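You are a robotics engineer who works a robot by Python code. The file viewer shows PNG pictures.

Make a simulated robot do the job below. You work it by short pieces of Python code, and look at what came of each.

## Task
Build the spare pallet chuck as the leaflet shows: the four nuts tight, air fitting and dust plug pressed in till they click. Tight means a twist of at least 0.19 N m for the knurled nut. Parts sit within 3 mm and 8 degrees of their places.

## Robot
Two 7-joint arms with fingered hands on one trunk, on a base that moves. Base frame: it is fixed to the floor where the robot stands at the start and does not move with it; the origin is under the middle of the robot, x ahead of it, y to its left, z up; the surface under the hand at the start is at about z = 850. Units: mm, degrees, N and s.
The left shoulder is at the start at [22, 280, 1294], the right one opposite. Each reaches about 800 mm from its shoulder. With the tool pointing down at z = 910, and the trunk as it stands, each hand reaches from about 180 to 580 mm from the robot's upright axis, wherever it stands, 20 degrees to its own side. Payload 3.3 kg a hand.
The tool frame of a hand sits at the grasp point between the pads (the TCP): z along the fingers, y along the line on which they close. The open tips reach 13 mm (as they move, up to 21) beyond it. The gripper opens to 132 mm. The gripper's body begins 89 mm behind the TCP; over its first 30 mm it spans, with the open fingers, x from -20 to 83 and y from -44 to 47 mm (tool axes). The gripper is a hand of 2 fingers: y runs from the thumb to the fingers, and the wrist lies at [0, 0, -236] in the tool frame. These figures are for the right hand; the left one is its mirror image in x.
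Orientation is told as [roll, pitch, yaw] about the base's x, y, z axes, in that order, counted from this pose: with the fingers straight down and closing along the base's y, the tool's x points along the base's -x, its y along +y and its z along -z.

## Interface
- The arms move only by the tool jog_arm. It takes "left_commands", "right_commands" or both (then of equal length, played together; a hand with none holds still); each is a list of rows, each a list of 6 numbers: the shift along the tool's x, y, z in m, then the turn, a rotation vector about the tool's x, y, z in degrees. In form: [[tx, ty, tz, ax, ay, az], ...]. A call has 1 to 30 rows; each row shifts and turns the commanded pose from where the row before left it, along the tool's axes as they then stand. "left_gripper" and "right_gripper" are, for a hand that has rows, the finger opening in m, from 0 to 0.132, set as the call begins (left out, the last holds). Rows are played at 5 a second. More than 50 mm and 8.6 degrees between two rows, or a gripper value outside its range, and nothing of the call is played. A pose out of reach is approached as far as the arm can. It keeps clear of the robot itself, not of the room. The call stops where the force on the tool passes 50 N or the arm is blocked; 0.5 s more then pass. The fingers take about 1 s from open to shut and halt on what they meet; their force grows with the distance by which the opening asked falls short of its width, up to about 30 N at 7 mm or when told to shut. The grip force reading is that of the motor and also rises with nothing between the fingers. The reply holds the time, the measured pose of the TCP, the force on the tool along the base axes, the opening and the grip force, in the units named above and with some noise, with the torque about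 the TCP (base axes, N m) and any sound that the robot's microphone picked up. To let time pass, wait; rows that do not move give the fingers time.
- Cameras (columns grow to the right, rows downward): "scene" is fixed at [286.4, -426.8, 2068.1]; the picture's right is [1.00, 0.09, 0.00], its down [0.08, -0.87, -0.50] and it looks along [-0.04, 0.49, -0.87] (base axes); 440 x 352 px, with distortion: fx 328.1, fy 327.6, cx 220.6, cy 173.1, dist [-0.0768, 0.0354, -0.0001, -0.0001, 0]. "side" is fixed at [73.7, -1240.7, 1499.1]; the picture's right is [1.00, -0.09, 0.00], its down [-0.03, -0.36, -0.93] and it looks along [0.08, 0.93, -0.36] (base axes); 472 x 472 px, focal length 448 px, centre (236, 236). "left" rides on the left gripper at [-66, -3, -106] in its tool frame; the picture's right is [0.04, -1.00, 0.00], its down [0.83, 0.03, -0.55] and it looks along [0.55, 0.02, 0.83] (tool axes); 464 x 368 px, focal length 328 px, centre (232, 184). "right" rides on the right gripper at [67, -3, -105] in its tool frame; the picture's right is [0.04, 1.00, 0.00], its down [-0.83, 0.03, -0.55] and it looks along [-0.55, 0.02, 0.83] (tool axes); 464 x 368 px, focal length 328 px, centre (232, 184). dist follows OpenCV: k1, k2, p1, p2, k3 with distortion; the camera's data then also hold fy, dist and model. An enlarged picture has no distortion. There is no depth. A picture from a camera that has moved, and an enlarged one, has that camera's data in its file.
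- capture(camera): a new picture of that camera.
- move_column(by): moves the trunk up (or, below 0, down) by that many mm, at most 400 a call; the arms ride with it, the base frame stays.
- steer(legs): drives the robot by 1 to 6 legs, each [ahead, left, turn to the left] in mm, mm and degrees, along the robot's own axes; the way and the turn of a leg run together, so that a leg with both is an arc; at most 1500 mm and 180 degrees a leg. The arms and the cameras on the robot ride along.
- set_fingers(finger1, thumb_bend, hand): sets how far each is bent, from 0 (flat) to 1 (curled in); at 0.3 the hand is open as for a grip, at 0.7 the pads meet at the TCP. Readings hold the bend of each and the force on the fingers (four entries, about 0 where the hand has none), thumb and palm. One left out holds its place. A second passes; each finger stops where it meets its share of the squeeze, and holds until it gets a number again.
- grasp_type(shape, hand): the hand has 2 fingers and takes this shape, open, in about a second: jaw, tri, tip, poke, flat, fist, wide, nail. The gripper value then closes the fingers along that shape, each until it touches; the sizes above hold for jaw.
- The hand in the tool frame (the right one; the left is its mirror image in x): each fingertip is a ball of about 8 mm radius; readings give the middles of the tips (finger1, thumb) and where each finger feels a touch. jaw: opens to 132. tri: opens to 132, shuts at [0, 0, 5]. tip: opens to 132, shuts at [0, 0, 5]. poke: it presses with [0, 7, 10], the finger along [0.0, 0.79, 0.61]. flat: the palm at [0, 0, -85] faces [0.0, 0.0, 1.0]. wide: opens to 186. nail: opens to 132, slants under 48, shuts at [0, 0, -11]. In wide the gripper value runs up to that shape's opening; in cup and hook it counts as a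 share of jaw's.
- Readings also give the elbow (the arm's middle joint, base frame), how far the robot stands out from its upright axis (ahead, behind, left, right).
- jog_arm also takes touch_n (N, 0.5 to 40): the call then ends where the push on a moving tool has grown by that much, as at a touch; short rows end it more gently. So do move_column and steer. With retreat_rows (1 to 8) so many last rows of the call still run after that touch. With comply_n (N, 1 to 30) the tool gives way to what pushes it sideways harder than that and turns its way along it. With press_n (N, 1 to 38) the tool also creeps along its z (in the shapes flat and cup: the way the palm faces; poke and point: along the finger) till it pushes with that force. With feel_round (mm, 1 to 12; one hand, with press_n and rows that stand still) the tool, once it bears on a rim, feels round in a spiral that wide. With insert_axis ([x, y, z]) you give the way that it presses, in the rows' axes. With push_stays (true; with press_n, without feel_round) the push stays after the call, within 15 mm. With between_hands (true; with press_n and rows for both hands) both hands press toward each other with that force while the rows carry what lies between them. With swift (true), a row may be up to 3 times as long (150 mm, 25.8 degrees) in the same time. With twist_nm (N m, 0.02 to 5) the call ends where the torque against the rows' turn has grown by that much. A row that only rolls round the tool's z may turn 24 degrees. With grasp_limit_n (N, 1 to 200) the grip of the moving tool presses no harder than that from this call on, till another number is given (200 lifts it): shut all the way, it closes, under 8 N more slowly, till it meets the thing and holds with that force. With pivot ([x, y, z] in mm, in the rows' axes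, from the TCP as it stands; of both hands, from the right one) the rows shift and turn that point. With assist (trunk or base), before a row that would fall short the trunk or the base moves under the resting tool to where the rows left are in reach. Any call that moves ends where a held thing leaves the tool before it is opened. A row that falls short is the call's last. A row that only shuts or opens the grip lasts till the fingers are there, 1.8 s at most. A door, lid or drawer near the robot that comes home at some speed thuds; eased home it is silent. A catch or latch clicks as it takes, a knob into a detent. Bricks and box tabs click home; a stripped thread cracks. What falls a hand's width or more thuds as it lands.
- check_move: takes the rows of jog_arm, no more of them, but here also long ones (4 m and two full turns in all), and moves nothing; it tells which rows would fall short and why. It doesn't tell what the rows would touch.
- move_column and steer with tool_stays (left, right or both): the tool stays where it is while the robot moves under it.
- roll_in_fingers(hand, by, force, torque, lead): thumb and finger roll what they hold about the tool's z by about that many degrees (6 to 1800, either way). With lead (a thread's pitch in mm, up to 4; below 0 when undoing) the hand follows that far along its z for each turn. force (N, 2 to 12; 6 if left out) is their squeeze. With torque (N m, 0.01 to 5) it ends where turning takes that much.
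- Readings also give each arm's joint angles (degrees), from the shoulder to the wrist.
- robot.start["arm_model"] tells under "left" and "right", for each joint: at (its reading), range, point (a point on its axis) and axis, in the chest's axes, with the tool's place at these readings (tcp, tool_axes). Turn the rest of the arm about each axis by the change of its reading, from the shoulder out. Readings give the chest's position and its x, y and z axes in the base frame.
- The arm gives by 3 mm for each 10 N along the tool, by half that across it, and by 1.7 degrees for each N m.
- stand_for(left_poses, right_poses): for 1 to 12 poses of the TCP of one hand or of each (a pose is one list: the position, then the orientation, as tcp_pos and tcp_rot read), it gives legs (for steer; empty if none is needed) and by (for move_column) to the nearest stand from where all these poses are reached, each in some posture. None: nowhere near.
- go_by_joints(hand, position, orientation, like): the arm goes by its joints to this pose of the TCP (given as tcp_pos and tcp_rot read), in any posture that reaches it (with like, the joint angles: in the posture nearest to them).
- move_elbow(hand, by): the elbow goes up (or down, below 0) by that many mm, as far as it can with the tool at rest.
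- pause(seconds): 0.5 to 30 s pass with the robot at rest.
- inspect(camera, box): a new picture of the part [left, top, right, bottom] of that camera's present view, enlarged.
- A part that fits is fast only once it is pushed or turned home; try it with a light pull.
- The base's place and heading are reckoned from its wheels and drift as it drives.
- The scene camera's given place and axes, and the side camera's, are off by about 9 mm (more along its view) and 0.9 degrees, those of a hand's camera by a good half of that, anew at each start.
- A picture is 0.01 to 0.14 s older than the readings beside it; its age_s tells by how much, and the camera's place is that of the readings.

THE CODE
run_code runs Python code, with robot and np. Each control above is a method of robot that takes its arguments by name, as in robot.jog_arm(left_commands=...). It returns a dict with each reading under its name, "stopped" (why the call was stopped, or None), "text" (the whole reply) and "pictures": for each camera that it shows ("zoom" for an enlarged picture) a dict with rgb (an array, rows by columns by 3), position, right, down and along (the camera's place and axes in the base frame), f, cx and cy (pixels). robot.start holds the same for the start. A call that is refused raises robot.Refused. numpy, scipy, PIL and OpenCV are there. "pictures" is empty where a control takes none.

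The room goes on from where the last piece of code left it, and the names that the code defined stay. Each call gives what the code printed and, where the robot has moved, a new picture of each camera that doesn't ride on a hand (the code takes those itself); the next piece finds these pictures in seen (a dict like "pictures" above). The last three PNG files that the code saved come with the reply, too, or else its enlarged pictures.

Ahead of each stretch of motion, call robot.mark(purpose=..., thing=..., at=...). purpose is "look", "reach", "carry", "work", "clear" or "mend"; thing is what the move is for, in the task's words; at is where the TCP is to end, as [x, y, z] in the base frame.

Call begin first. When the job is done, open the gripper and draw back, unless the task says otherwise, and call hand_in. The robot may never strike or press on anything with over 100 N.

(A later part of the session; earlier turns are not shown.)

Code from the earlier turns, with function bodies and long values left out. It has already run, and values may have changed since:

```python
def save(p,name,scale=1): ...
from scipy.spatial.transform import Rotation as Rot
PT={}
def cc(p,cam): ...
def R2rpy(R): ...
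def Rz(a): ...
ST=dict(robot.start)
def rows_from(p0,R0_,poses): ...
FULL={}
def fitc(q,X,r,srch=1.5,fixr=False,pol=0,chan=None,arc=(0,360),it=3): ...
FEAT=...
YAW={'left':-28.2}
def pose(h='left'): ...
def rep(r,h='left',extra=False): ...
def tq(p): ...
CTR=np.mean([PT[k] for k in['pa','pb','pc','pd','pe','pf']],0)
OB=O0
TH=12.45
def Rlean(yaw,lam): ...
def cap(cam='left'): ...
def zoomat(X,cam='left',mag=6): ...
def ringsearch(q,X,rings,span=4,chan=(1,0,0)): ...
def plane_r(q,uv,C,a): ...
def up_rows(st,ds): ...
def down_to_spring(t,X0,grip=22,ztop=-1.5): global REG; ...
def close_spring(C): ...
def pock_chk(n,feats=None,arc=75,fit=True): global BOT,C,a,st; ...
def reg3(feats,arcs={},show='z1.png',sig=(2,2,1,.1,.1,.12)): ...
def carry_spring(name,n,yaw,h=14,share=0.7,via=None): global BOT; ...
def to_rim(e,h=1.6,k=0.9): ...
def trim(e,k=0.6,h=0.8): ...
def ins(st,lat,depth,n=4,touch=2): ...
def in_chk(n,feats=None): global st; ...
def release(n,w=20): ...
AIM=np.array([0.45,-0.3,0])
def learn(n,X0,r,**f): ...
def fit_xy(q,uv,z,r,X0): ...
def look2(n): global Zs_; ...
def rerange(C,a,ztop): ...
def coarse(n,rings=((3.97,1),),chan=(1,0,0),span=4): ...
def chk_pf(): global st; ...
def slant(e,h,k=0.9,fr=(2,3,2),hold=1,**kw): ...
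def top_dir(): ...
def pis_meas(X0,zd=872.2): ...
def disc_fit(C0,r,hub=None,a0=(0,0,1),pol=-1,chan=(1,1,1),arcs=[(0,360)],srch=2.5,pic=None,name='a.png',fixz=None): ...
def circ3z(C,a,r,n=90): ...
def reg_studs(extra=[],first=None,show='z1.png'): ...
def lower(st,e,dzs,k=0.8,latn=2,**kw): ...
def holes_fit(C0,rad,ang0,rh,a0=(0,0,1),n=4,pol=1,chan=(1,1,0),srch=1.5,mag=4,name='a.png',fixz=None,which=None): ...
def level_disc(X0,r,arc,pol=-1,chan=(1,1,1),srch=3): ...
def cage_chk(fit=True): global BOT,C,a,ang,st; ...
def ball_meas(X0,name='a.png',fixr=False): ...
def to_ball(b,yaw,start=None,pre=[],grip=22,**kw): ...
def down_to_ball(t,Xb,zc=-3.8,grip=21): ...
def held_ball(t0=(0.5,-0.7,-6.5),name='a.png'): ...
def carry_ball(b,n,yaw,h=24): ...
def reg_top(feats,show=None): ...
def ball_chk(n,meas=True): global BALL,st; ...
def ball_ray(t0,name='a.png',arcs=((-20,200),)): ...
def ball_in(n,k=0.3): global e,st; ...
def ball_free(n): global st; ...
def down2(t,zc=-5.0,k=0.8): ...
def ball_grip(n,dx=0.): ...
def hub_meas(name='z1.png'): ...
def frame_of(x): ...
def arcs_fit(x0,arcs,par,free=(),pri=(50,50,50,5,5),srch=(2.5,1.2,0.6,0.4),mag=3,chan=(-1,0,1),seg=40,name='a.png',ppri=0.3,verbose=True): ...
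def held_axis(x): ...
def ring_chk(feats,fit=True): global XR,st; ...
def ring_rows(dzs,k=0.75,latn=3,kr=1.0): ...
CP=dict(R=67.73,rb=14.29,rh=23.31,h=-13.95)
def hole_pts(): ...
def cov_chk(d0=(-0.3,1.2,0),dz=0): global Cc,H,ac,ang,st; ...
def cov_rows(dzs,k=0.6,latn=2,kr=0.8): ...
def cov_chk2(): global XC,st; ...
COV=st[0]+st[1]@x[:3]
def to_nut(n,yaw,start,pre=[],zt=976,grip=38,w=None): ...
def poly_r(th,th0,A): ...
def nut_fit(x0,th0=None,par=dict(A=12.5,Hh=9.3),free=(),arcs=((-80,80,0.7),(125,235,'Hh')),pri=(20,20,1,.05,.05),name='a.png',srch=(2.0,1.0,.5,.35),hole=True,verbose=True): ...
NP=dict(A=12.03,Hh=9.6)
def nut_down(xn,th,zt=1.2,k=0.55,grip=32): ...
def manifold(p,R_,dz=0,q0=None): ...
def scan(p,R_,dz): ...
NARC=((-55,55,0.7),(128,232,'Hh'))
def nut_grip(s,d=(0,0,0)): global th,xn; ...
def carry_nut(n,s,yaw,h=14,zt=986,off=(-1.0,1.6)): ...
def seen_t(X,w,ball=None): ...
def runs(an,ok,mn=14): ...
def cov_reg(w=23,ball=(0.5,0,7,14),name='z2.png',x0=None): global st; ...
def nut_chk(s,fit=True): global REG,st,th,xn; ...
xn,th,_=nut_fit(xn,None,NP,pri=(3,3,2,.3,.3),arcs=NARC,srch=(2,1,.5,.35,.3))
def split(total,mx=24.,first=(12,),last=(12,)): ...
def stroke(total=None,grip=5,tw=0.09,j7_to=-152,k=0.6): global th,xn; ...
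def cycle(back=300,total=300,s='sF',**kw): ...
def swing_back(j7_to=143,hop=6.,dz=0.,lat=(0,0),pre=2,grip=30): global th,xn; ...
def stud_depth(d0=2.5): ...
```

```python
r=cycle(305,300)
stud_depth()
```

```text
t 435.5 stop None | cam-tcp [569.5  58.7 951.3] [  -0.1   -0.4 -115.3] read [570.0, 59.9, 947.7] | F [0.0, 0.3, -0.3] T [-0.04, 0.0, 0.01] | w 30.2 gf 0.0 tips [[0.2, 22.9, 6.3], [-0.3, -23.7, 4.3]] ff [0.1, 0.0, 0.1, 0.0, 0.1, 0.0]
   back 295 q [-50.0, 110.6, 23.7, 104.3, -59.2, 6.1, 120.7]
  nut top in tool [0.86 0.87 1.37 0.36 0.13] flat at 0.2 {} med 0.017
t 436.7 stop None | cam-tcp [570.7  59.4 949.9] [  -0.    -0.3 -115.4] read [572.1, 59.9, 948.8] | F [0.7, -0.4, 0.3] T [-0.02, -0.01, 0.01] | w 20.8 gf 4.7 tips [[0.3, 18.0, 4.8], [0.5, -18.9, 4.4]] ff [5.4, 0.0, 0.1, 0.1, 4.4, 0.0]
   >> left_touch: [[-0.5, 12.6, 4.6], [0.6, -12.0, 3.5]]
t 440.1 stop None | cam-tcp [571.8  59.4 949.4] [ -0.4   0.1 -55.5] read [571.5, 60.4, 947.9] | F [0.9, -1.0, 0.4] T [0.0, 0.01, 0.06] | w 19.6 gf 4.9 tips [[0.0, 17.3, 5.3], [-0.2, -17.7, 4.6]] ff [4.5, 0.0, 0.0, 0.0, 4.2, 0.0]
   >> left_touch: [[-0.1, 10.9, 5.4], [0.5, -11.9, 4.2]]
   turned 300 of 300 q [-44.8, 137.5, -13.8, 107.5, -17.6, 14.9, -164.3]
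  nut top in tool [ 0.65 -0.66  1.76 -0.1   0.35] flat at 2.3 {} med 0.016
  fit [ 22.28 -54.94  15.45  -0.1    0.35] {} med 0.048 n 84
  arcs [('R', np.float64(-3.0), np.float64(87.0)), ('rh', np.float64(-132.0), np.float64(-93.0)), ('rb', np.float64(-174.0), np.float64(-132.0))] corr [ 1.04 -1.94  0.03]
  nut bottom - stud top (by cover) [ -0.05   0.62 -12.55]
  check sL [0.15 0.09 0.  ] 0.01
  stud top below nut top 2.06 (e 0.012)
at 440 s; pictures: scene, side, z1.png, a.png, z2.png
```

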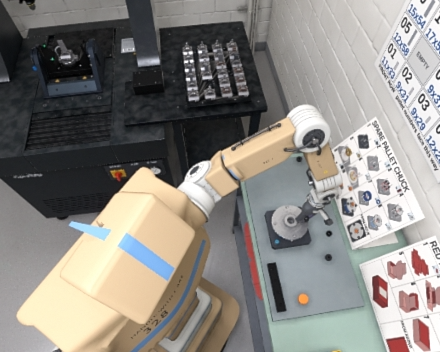

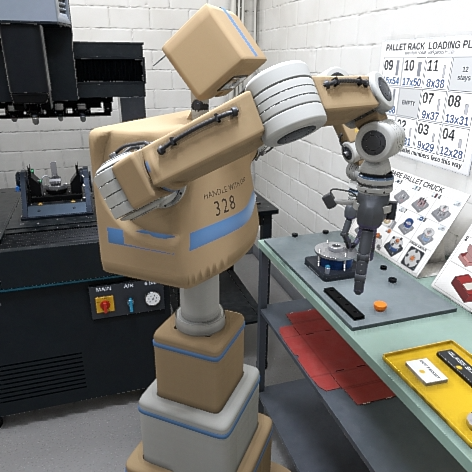

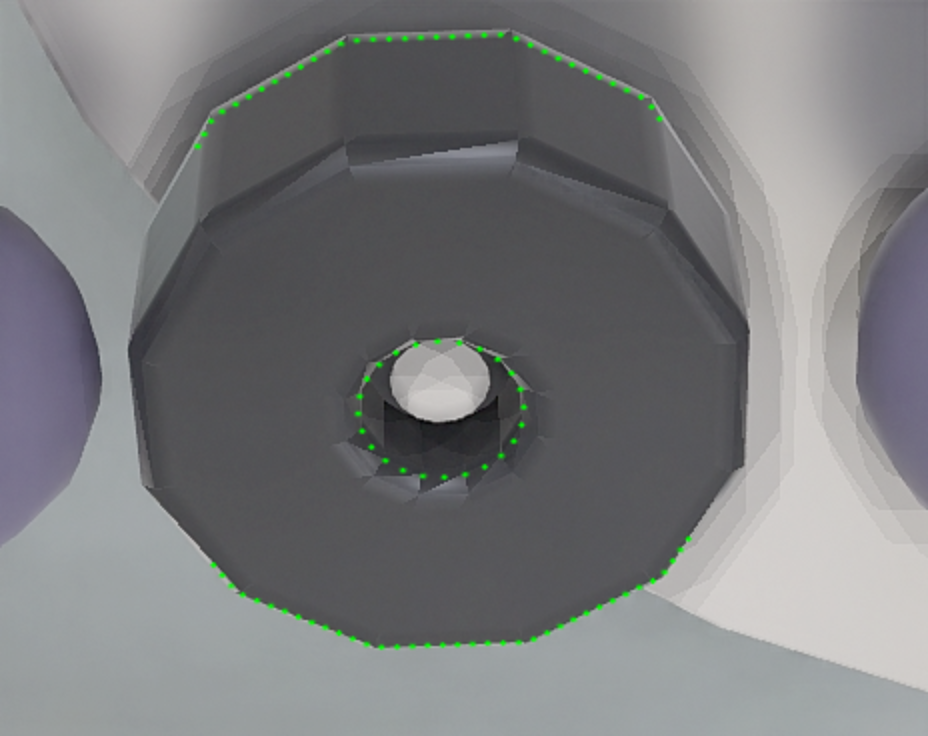

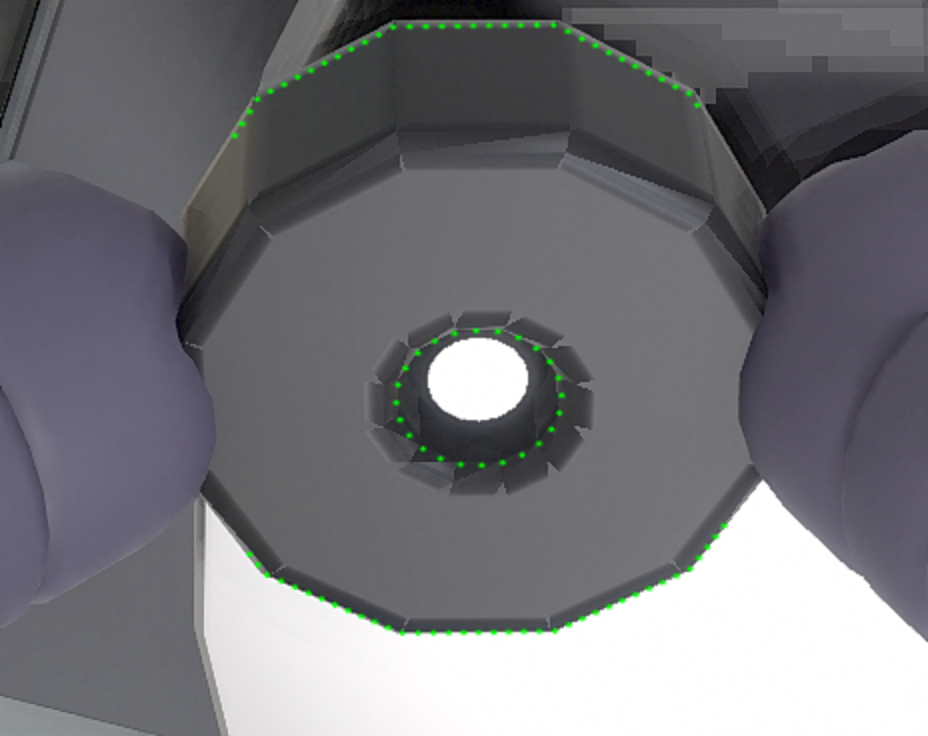

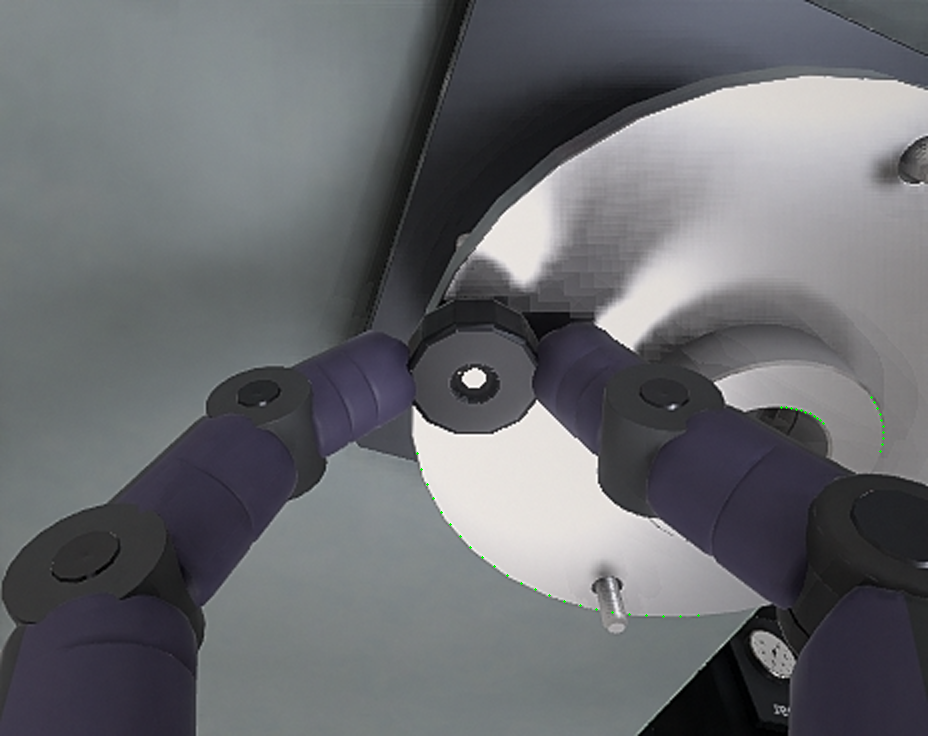

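```python
r=swing_back(j7_to=ST['left_joint angles'][6]+300,dz=0.5)
d_=(xn[:2]-AIM[:2]);d_=d_*0.6*(np.linalg.norm(d_)>0.7);print(d_)
r=rep(robot.jog_arm(left_commands=[[float(d_[0]/1000),float(d_[1]/1000),0,0,0,0],[0.]*6],left_gripper=0.0,grasp_limit_n=9))
y0=R2rpy(pose()[1])[2]
r=rep(robot.jog_arm(left_commands=[[0,0,0,0,0,a_] for a_ in [4.]+[8.]*26],twist_nm=0.12))
done=(y0-R2rpy(pose()[1])[2]+20)%360-20;YAW['left']-=done;print('turned',done,r['left_joint angles'])
p,R_=pose();a=R_.T@[0,0,-1.]
xn,th,_=nut_fit(np.r_[AIM[:2],1.0,np.degrees(a[:2])],None,NP,pri=(3,3,2,.1,.1),arcs=NARC,srch=(2.5,1.2,.5,.35,.3));stud_depth(2)
e=nut_chk('sF',False)
```

```text
t 444.9 stop None | cam-tcp [572.8  58.  947.9] [   0.3   -0.4 -117.7] read [571.7, 60.9, 947.2] | F [-0.4, -0.4, 0.0] T [0.01, 0.0, -0.01] | w 30.2 gf 0.1 tips [[0.2, 22.6, 5.3], [0.6, -23.7, 3.8]] ff [0.0, 0.1, 0.0, 0.1, 0.0, 0.0]
   back 298 q [-49.8, 110.9, 23.1, 104.2, -58.4, 6.1, 118.4]
  nut top in tool [ 0.71 -1.18  0.89  0.36 -0.35] flat at -0.2 {} med 0.021
[ 0.15442007 -0.5280383 ]
t 446.1 stop None | cam-tcp [570.   59.1 948.1] [   0.3   -0.3 -117.8] read [571.9, 61.3, 947.3] | F [0.6, -1.0, 0.3] T [0.04, 0.0, 0.02] | w 21.5 gf 8.4 tips [[0.7, 17.9, 5.1], [0.4, -19.7, 4.2]] ff [7.8, 0.0, 0.0, 0.1, 7.2, 0.0]
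   >> left_touch: [[-1.7, 12.7, 4.9], [-1.3, -11.8, 3.7]]
t 449.2 stop stopped in row 11 (left hand): the torque grew by the amount asked; the commanded pose is now the measured one | cam-tcp [570.9  60.  949.5] [  0.7  -0.2 167.3] read [572.6, 61.0, 946.9] | F [1.0, -2.0, 0.0] T [-0.02, 0.0, 0.09] | w 19.7 gf 8.9 tips [[0.7, 17.9, 5.1], [-0.4, -17.2, 4.0]] ff [8.2, 0.0, 0.0, 0.1, 7.4, 0.1]
   >> left_touch: [[-0.8, 11.4, 4.9], [1.0, -10.8, 4.2]]
   >> stopped in row 11 (left hand): the torque grew by the amount asked; the commanded pose is now the measured one
turned 74.93048964013559 [-45.7, 115.1, 13.9, 104.6, -51.9, 8.8, 45.3]
  nut top in tool [ 0.27  0.    1.65  0.23 -0.72] flat at -1.5 {} med 0.020
  stud top below nut top 1.88 (e 0.008)
  fit [-53.36  24.09  15.     0.22  -0.72] {} med 0.036 n 152
  arcs [('R', np.float64(-90.0), np.float64(-48.0)), ('R', np.float64(24.0), np.float64(57.0)), ('rh', np.float64(-66.0), np.float64(108.0)), ('rb', np.float64(-114.0), np.float64(-60.0))] corr [ 1.45 -3.4  -0.65]
  nut bottom - stud top (by cover) [  0.59  -0.48 -13.03]
at 449 s; pictures: scene, side, z1.png, a.png, z2.png
```

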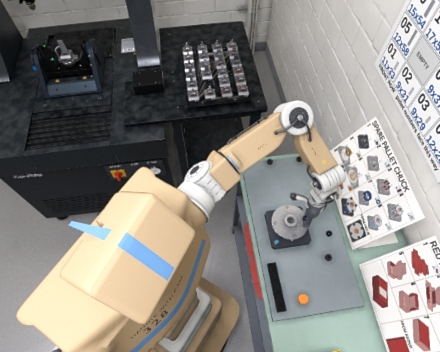

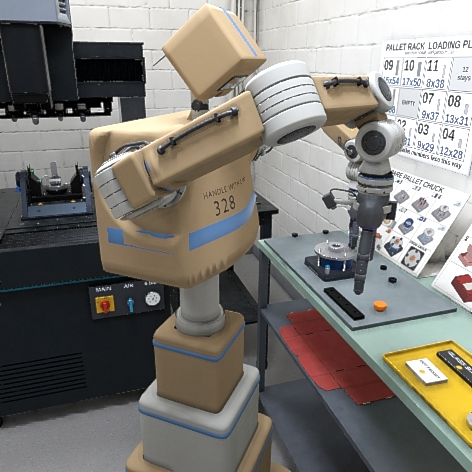

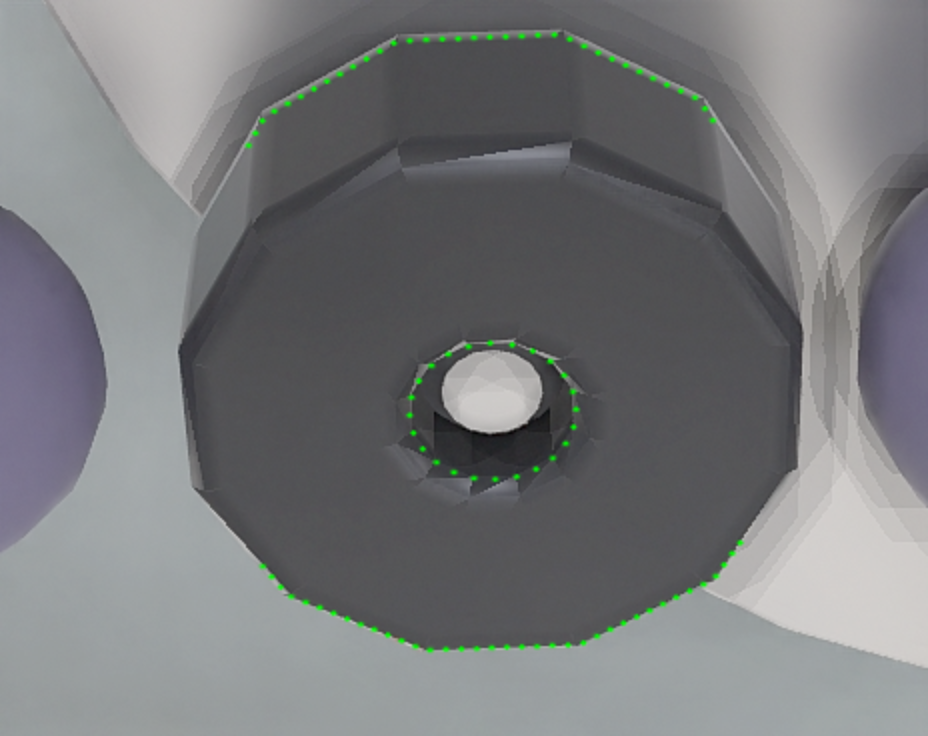

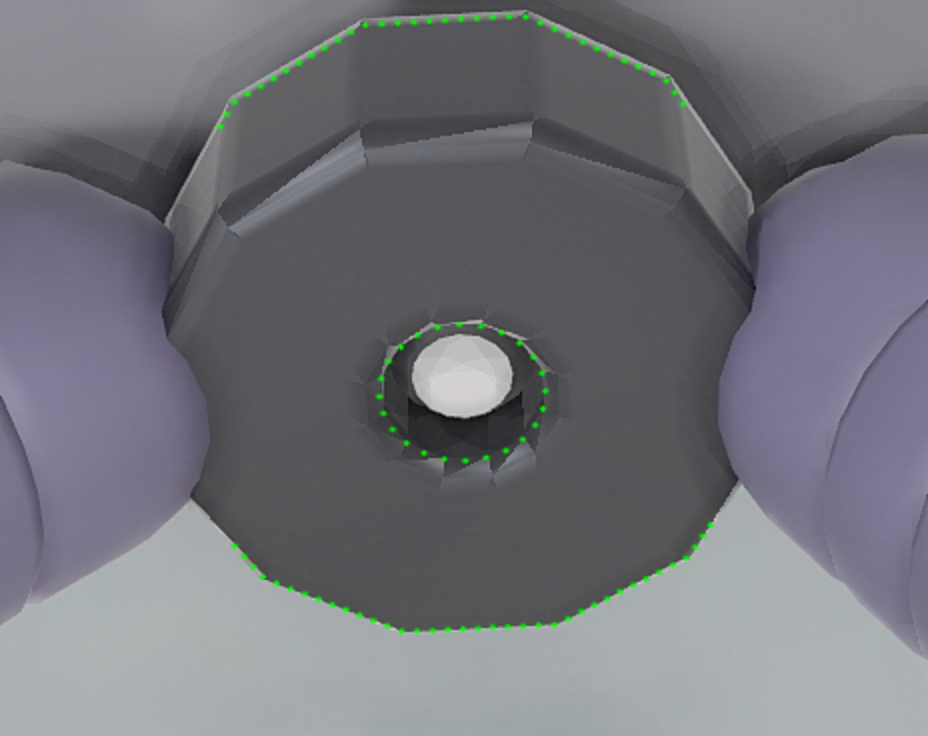

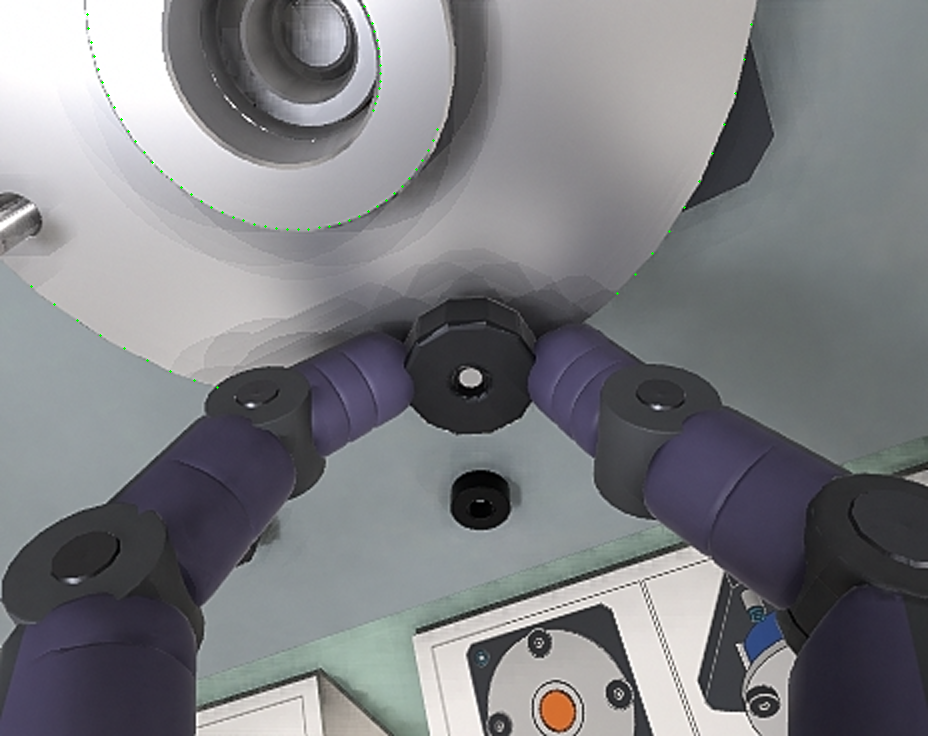

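```python
cap('side');z=zoomat(np.r_[CTR[:2],925],'side',6);save(z,'z1.png',2)
p,R_=pose();a=R_.T@[0,0,-1.];print('kin tilt',np.degrees(a[:2]))
x,_=arcs_fit([-53.36,24.09,15,0.22,-0.72],[('R',0.4,-90,-48,-1),('R',0.4,24,57,-1),('rh','h',-66,108,-1),('rb','h',-114,-60,1)],CP,pri=(3,3,2,3,3),chan=(1,1,1),srch=(1.5,.8,.5,.4),name='z2.png',seg=45)
```

```text
kin tilt [ 0.22702577 -0.71812186]
  fit [-53.43  24.08  14.88  -0.03  -0.61] {} med 0.031 n 153
at 449 s; pictures: z1.png, z2.png
```

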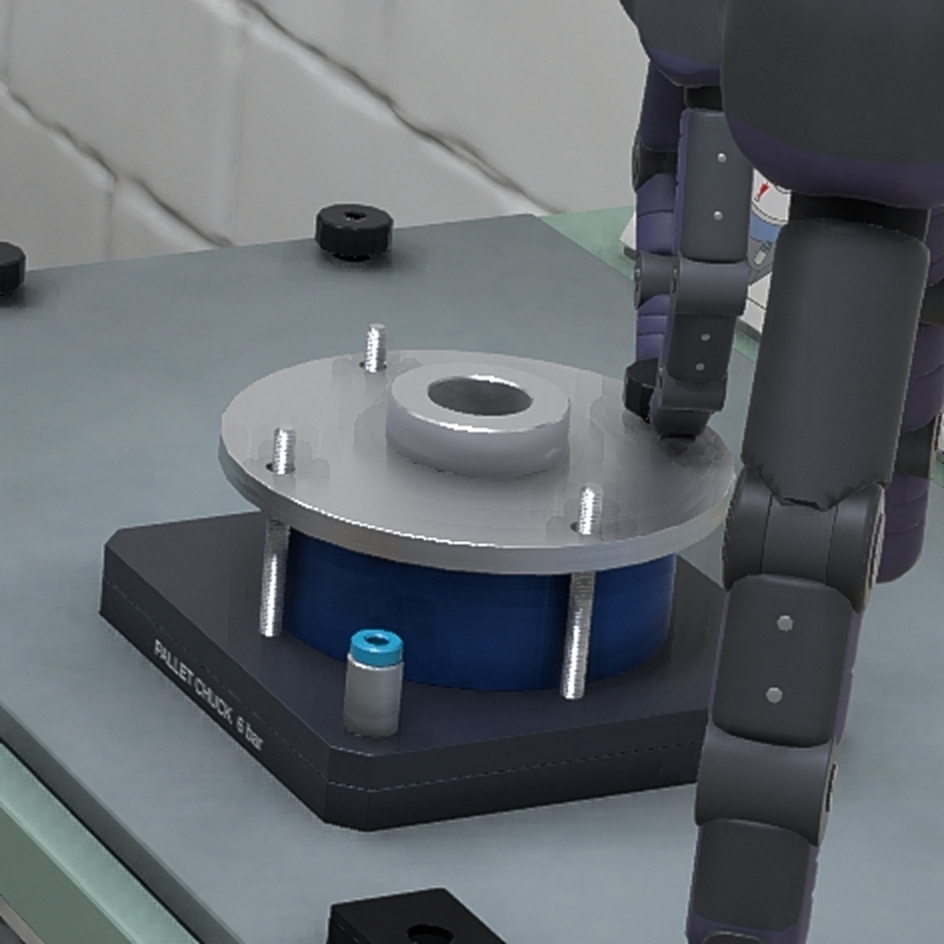

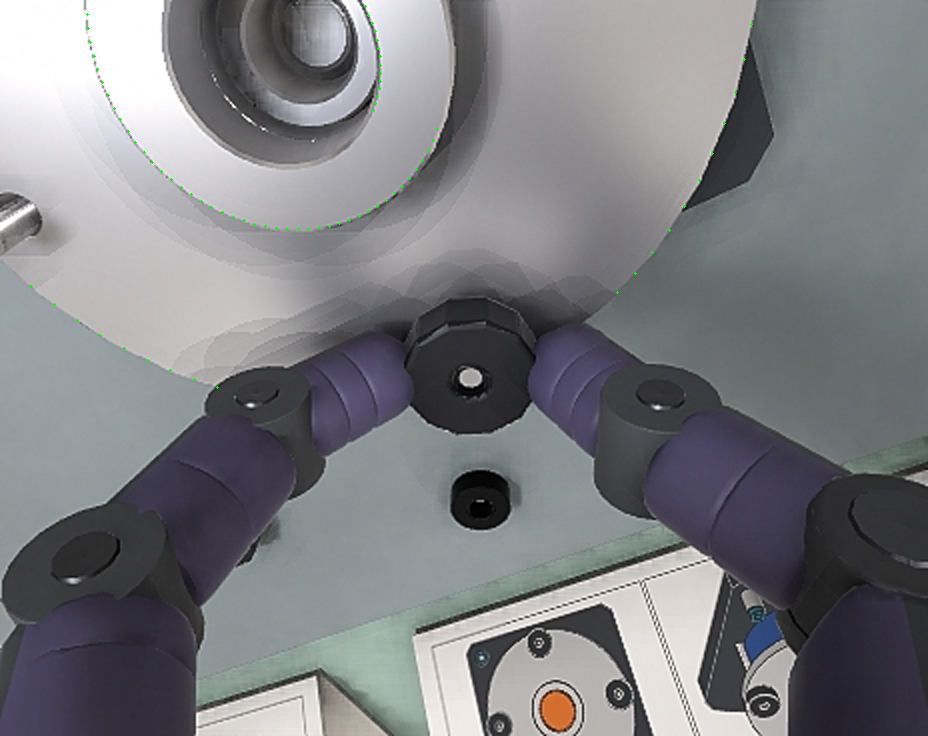

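```python
c_=robot.capture(camera='left');print([k for k in c_.keys()][:12],c_['text'][:300])
print([robot.capture(camera='left').get('left_ft_torque') for _ in range(5)])
```

```text
['stopped', 'text', 'taken', 'pictures'] taken
[None, None, None, None, None]
at 449 s; pictures: none, as the robot has not moved
```

```python
def tighten(target=0.26,step=2.5,n=28,first=True):
    global xn,th
    if first: r=rep(robot.jog_arm(left_commands=[[0.]*6]*2,left_gripper=0.0,grasp_limit_n=18))
    T0=ST['left_ft_torque'][2];y0=R2rpy(pose()[1])[2];th0=th
    r=rep(robot.jog_arm(left_commands=[[0,0,0,0,0,step]]*n,twist_nm=float(max(0.03,target-T0))))
    done=(y0-R2rpy(pose()[1])[2]+20)%360-20;YAW['left']-=done
    p,R_=pose();a=R_.T@[0,0,-1.]
    xn,th,_=nut_fit(np.r_[xn[:3],np.degrees(a[:2])],None,NP,pri=(3,3,2,.1,.1),arcs=NARC,srch=(2.5,1.2,.5,.35,.3));print('   T0',T0,'hand turned %.1f nut turned %.1f'%(done,done+th-th0),'T',r['left_ft_torque']);return r
r=tighten()
cap('side');z=zoomat(np.r_[CTR[:2],925],'side',6);save(z,'z1.png',2)
```

```text
t 450.0 stop None | cam-tcp [570.8  60.  949.3] [  0.7  -0.2 167.3] read [572.6, 61.0, 946.6] | F [0.7, -0.9, -1.3] T [-0.01, 0.01, 0.14] | w 19.7 gf 18.0 tips [[-0.5, 17.3, 4.8], [-0.4, -17.2, 4.0]] ff [16.9, 0.0, 0.0, 0.0, 16.1, 0.0]
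   >> left_mean force: [0.91, -1.04, 0.1]
   >> left_touch: [[-1.5, 11.4, 5.1], [0.8, -10.9, 4.4]]
t 455.2 stop stopped in row 15 (left hand): the torque grew by the amount asked; the commanded pose is now the measured one | cam-tcp [570.7  58.2 950.6] [  0.9   0.1 132.5] read [571.6, 60.6, 946.6] | F [-0.4, -1.7, -0.1] T [-0.02, -0.01, 0.26] | w 19.4 gf 17.9 tips [[-0.5, 17.3, 4.8], [-0.4, -17.2, 4.0]] ff [18.3, 0.1, 0.0, 0.0, 17.6, 0.1]
   >> left_touch: [[-0.7, 13.1, 5.4], [1.5, -12.4, 3.6]]
   >> stopped in row 15 (left hand): the torque grew by the amount asked; the commanded pose is now the measured one
  nut top in tool [ 0.23  0.21  1.44 -0.05 -0.94] flat at -5.8 {} med 0.022
   T0 0.14 hand turned 34.8 nut turned 30.5 T [-0.02, -0.01, 0.26]
at 455 s; pictures: scene, side, a.png, z1.png
```

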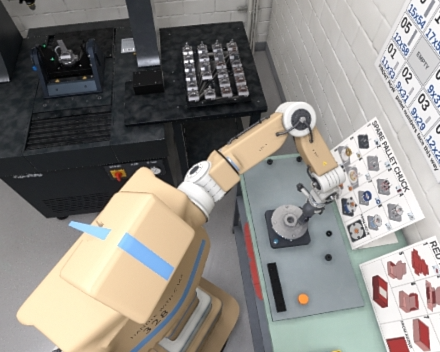

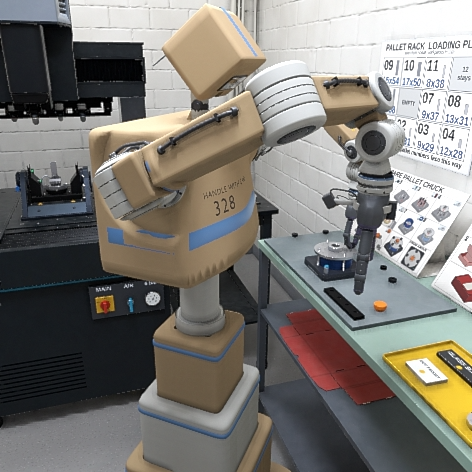

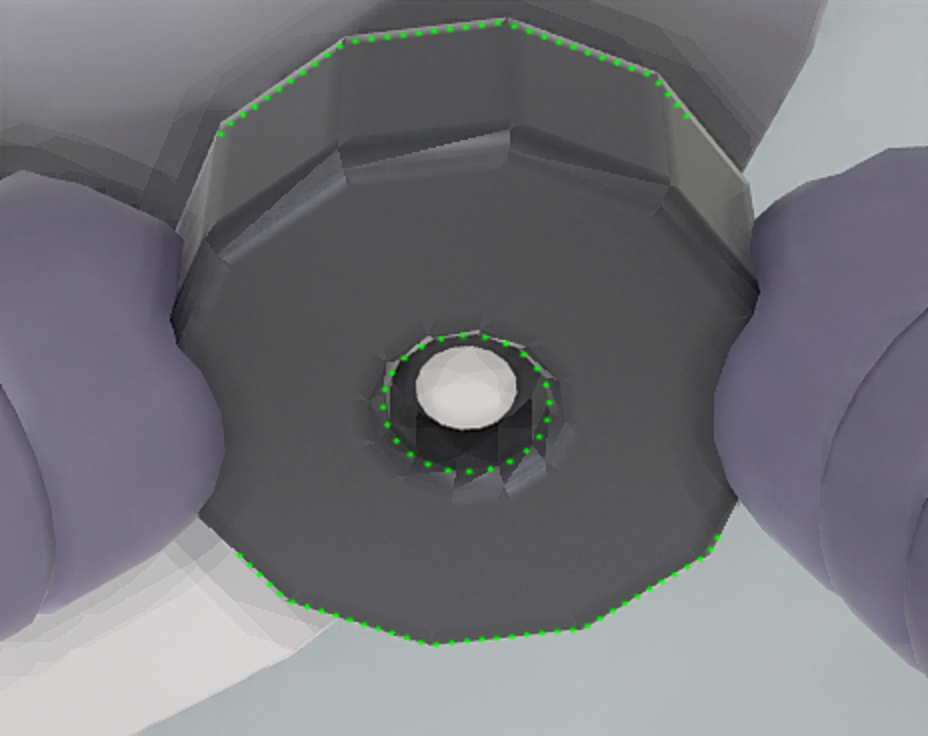

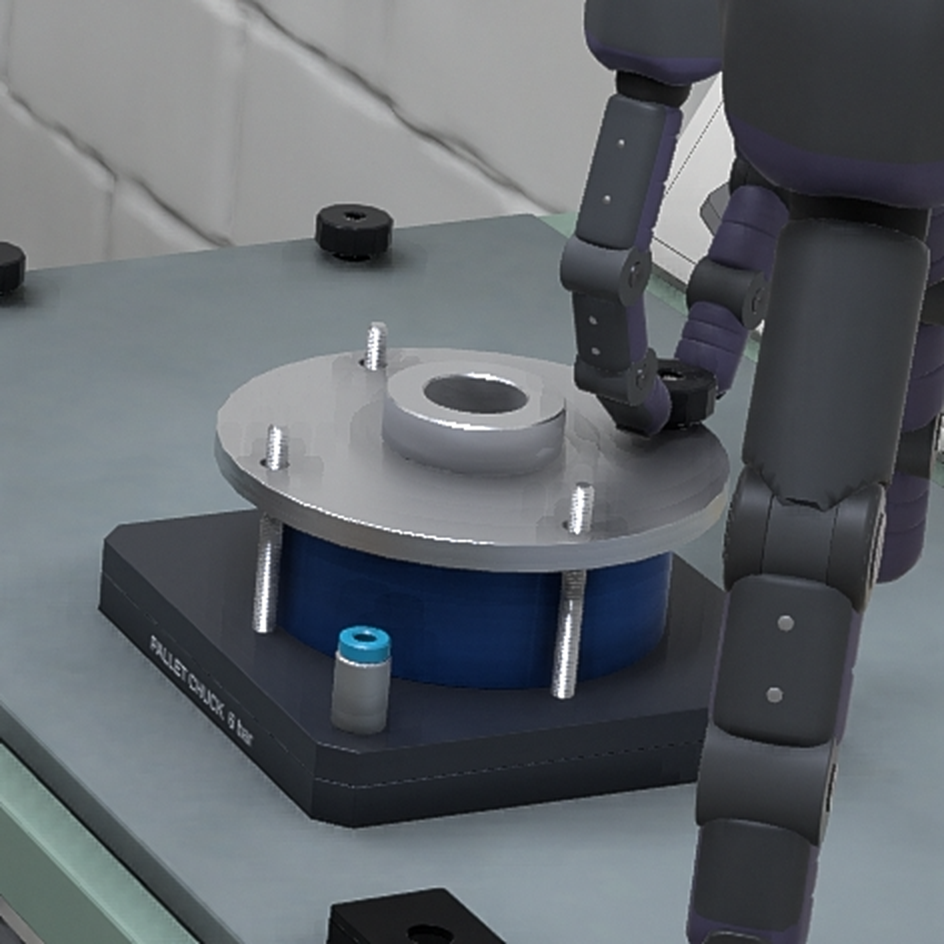

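```python
robot.mark(purpose='clear',thing='knurled nut',at=[float(PT['sF'][0]),float(PT['sF'][1]),978.])
r=rep(robot.jog_arm(left_commands=[[0.]*6]*2+up_rows(pose(),[5,11,12]),left_gripper=0.030))
OB['on_sF']=(PT['sF'][:2].copy(),12.5,948.3)
save(FULL['left'],'a.png',2)
p,R_=pose();found={}
for n in ('sN','sL','sR','t_fit'):
    if not seen_t(R_.T@(PT[n]-p),30): continue
    f=dict(FEAT[n]);rr=f.pop('r');z=zoomat(PT[n],'left',3);X,s=ringsearch(cc(z,'left'),PT[n],((rr,f.get('pol',0)),),7,np.array(f.get('chan',(1,1,1)),float)/max(1,np.sum(f.get('chan',(1,1,1)))))
    X,r_,e_=fitc(cc(zoomat(X,'left',5),'left'),X,rr,**f);found[n]=X;print(n,(X-PT[n]).round(2),round(r_,2),round(e_,3),round(s,2))
a=R_.T@[0,0,-1.];xn,th,_=nut_fit(np.r_[0.4,0,p[2]-948.3,np.degrees(a[:2])],None,NP,pri=(3,3,2,.1,.1),arcs=NARC,srch=(2.5,1.2,.5,.35,.3),name='z1.png');print('sF',(p+R_@xn[:3]-PT['sF']).round(2))
```

```text
t 457.3 stop None | cam-tcp [570.7  57.8 977.1] [  0.9   0.1 131.9] read [573.0, 60.2, 975.4] | F [-0.2, 0.3, 0.3] T [0.03, 0.01, 0.0] | w 30.0 gf 0.1 tips [[0.5, 23.0, 5.9], [-0.1, -24.8, 4.5]] ff [0.1, 0.0, 0.0, 0.0, 0.0, 0.0]
sR [-2.67  2.18  0.  ] 1.98 0.01 0.94
  nut top in tool [ 0.53 -1.05 30.04 -0.09 -0.85] flat at -7.5 {} med 0.027
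sF [-0.47  0.75  0.8 ]
at 457 s; pictures: scene, side, a.png, z1.png
```

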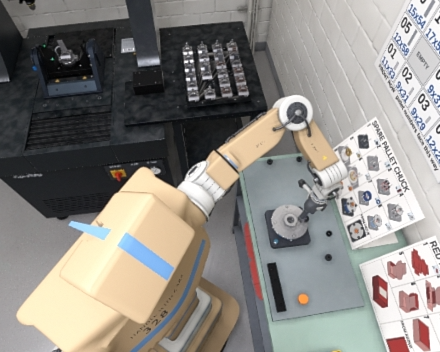

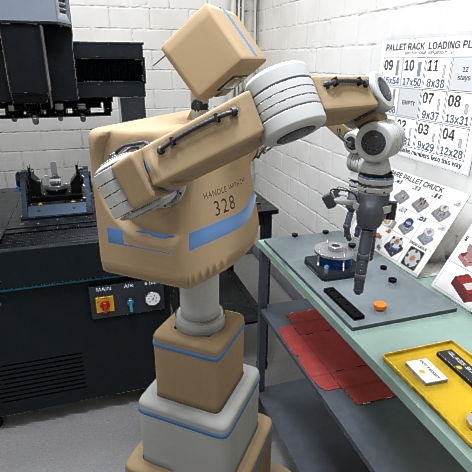

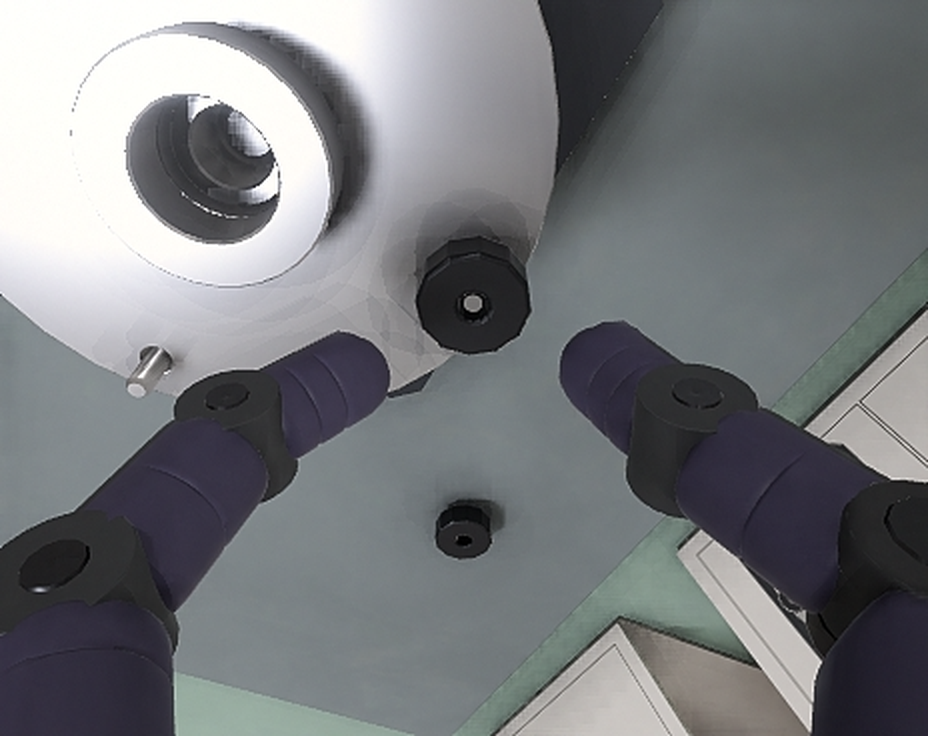

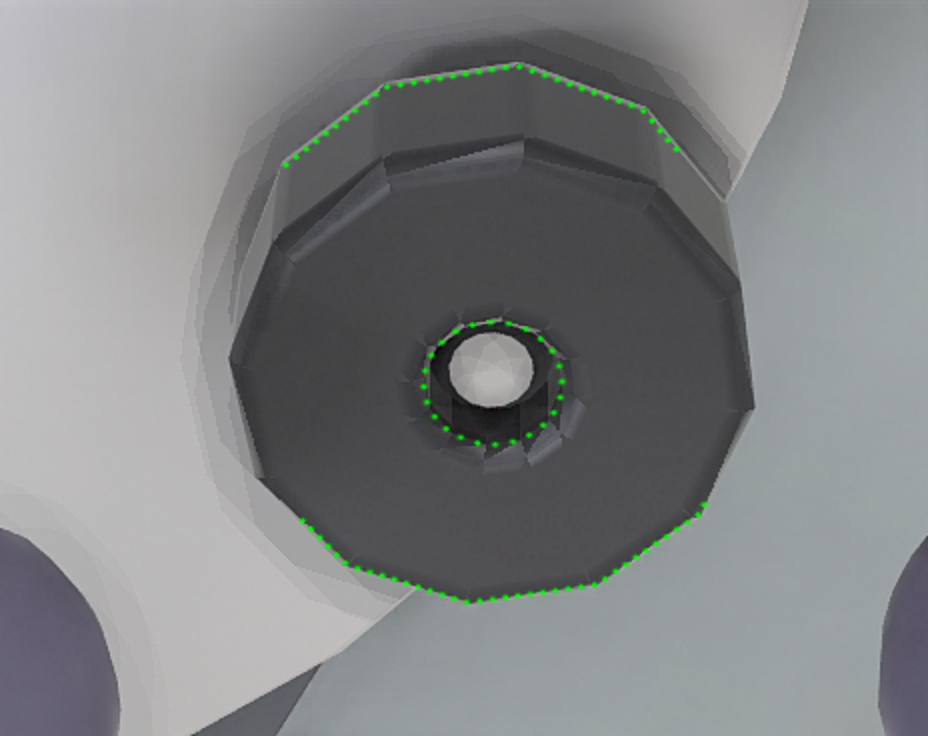

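```python
PLATE=['sN','sL','sF','sR','t_fit','hub','fh']
def move_plate(dth,piv,dxy):
    global COV,CTR,TH
    Rm=Rz(dth)[:2,:2];f=lambda X:np.r_[piv+Rm@(np.array(X[:2])-piv)+dxy,X[2:]]
    for k in PLATE: PT[k]=f(PT[k])
    COV=f(COV);CTR=f(CTR);TH+=dth
    for k in list(OB):
        if k in ('sN','sL','sF','sR','fit','ring','cov','covh') or k.startswith('on_'): OB[k]=(f(OB[k][0])[:2],)+tuple(OB[k][1:])
CTR0=CTR.copy();TH0=TH
move_plate(-1.6,PT['sF'][:2].copy(),np.array([-0.7,1.0]))
print(PT['sR'],found['sR'],CTR)
NUTAZ={'sF':(131.9+180+7.5-TH)%30}
PT['n4']=PT['n4']+[0,1.7,0];PT['n3']=PT['n3']+[0,1.,0]
YAW['left']=131.9
r=to_nut('n4',200,pose(),zt=978)
p,R_=pose();a=R_.T@[0,0,-1.];t=R_.T@(PT['n4']-p)
xn,th,_=nut_fit(np.r_[t,np.degrees(a[:2])],None,NP,pri=(20,20,2,.01,.01),srch=(3,1.5,.7,.4,.3));print(t)
save(FULL['left'],'z1.png',2)
```

```text
[525.11219976  -9.86448832 946.19953092] [525.05492851  -9.94832115 946.19953092] [514.31690968  47.25047531 886.28564626]
t 460.1 stop None | cam-tcp [445.4 343.3 902.4] [   0.2    0.2 -159.8] read [447.1, 346.1, 900.5] | F [0.4, 0.6, -0.2] T [-0.01, -0.01, 0.0] | w 37.8 gf 0.2 tips [[0.2, 27.0, 5.7], [0.7, -27.8, 5.6]] ff [0.0, 0.0, 0.0, 0.0, 0.0, 0.0]
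   rows 13 clear (17.5, 'covh', 1) err [-1.5  0.4  1.4] q [24.8, 107.9, -91.0, 83.0, -25.3, 22.5, 36.6]
  nut top in tool [ 0.57  0.98 24.54 -0.15 -0.21] flat at -10.8 {} med 0.028
[ 1.70421138  0.50602191 24.00130611]
at 460 s; pictures: scene, side, a.png, z1.png
```

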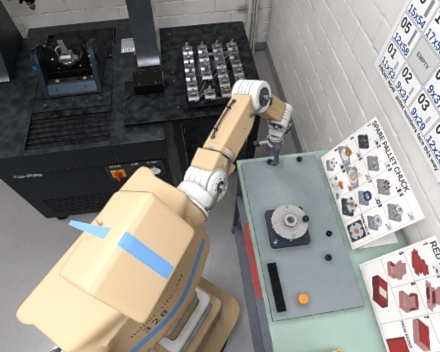

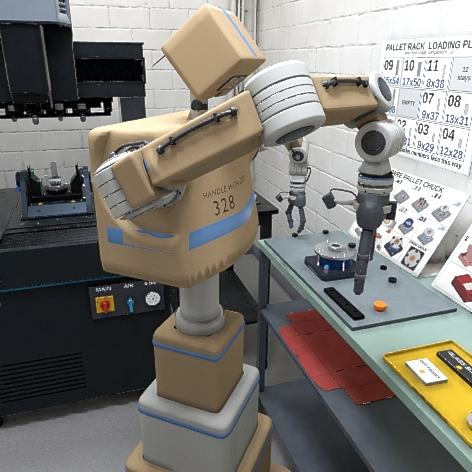

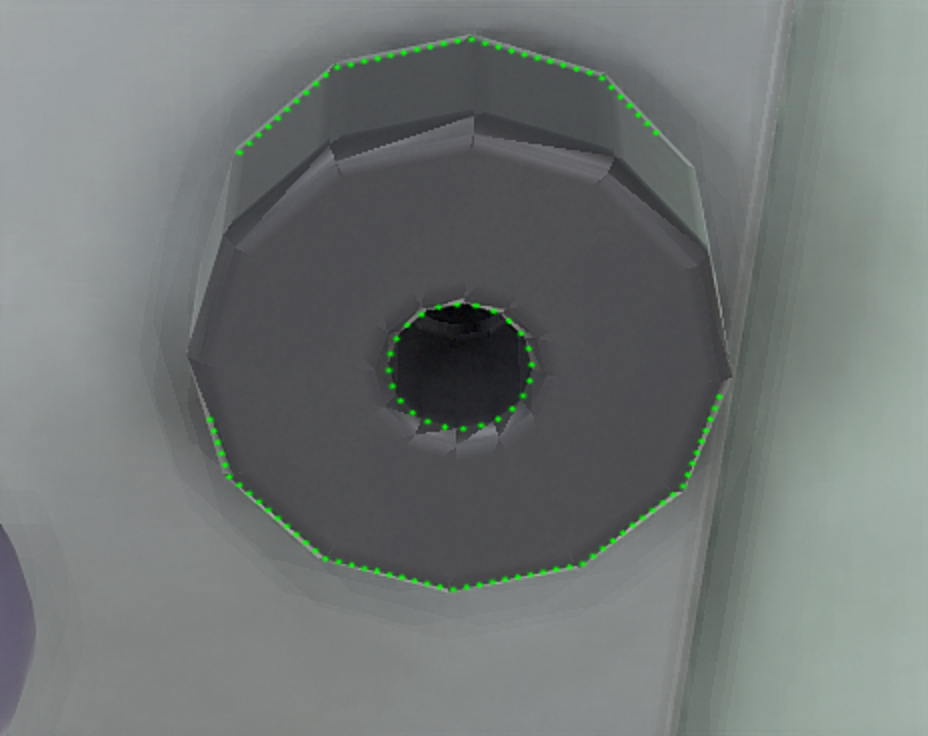

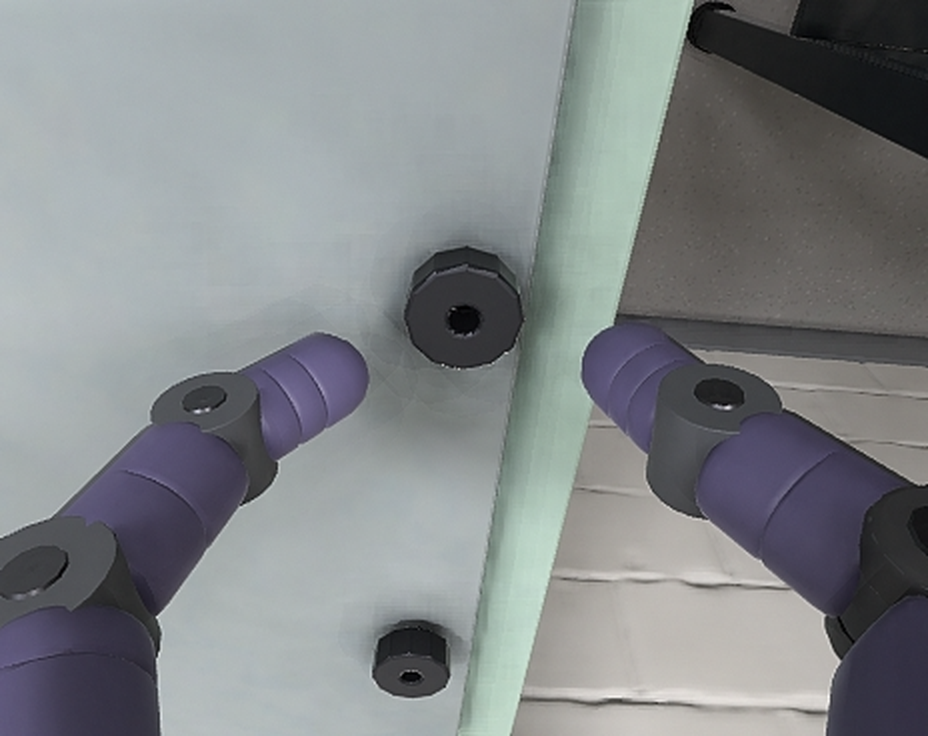

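```python
def nut_down(xn,th,zt=1.0,k=0.55,grip=33):
    p,R_=pose();C=p+R_@np.array([k*(xn[0]-AIM[0])+AIM[0],k*(xn[1]-AIM[1])+AIM[1],xn[2]]);yaw=R2rpy(R_)[2]-th;Rr=Rlean(yaw,0);rv=Rot.from_matrix(R_.T@Rr).as_rotvec()
    Pe=C-Rr@np.array([AIM[0],AIM[1],zt]);poses=[]
    for s,u in ((0.22,0.4),(0.58,0.8),(0.88,1),(1,1),(1,1)): poses.append((np.r_[(p+(Pe-p)*u)[:2],(p+(Pe-p)*s)[2]],R_@Rot.from_rotvec(rv*u).as_matrix()))
    rows=rows_from(p,R_,poses);c_=robot.check_move(left_commands=rows)['text'];assert 'every row is in reach' in c_,c_
    r=rep(robot.jog_arm(left_commands=rows,left_gripper=grip/1000));YAW['left']=YAW['left']-th;assert r['stopped'] is None
    p,R_=pose();a=R_.T@[0,0,-1.];print('   q',r['left_joint angles'])
    return nut_fit(np.r_[AIM[:2],zt,np.degrees(a[:2])],0.,NP,pri=(20,20,3,.01,.01),arcs=((-65,65,0.7),(125,235,'Hh')),srch=(3,1.5,.7,.4,.3),name='z1.png')
xn,th,_=nut_down(xn,th)
d_=xn[:3]-[AIM[0],AIM[1],1.0];print(d_)
if abs(d_[0])<1.6 and abs(d_[1])<2 and -1.2<d_[2]<2: nut_grip('sN',(0.5*d_[0]*(abs(d_[0])>0.6),0.5*d_[1]*(abs(d_[1])>0.8),0.8*d_[2]*(d_[2]>0.5)))
```

```text
t 461.2 stop None | cam-tcp [447.  343.5 878.1] [  -0.2   -0.  -149.1] read [446.9, 345.0, 877.4] | F [0.2, -0.9, -0.1] T [0.0, 0.02, 0.02] | w 33.3 gf 0.0 tips [[0.0, 24.0, 3.7], [0.1, -24.7, 3.8]] ff [0.5, 0.0, 0.0, 0.0, 0.0, 0.0]
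   >> left_touch: [[0.2, 24.0, 13.8], -]
   q [26.9, 103.8, -93.9, 80.1, -24.6, 21.2, 47.6]
  nut top in tool [-0.36 -1.01  0.59  0.03  0.24] flat at 0.4 {} med 0.019
[-0.80720773 -0.70647219 -0.40928499]
t 463.0 stop None | cam-tcp [447.3 342.5 878. ] [  -0.1    0.  -149.1] read [447.1, 345.2, 877.0] | F [0.9, -1.7, 3.5] T [-0.1, -0.02, -0.01] | w 20.0 gf 6.0 tips [[0.2, 19.0, 5.2], [-0.4, -16.5, 5.3]] ff [7.6, 0.0, 0.1, 0.0, 4.6, 0.0]
   >> left_mean force: [0.43, -1.87, 3.96]
   >> left_touch: [[0.5, 15.9, 9.5], [-0.4, -9.9, 6.1]]
t 464.1 stop None | cam-tcp [448.2 342.8 889. ] [  -0.3   -0.1 -149.1] read [448.4, 344.9, 885.4] | F [-0.4, -0.4, -0.6] T [0.0, 0.0, 0.01] | w 19.1 gf 6.2 tips [[0.6, 19.0, 5.6], [-0.4, -16.5, 5.3]] ff [5.3, 0.0, 0.0, 0.1, 5.3, 0.1]
   >> left_touch: [[0.1, 14.2, 4.5], [0.5, -9.6, 4.6]]
  nut top in tool [-0.64  1.64  0.2   0.    0.11] flat at 3.2 {} med 0.017
at 464 s; pictures: scene, side, z1.png, a.png
```

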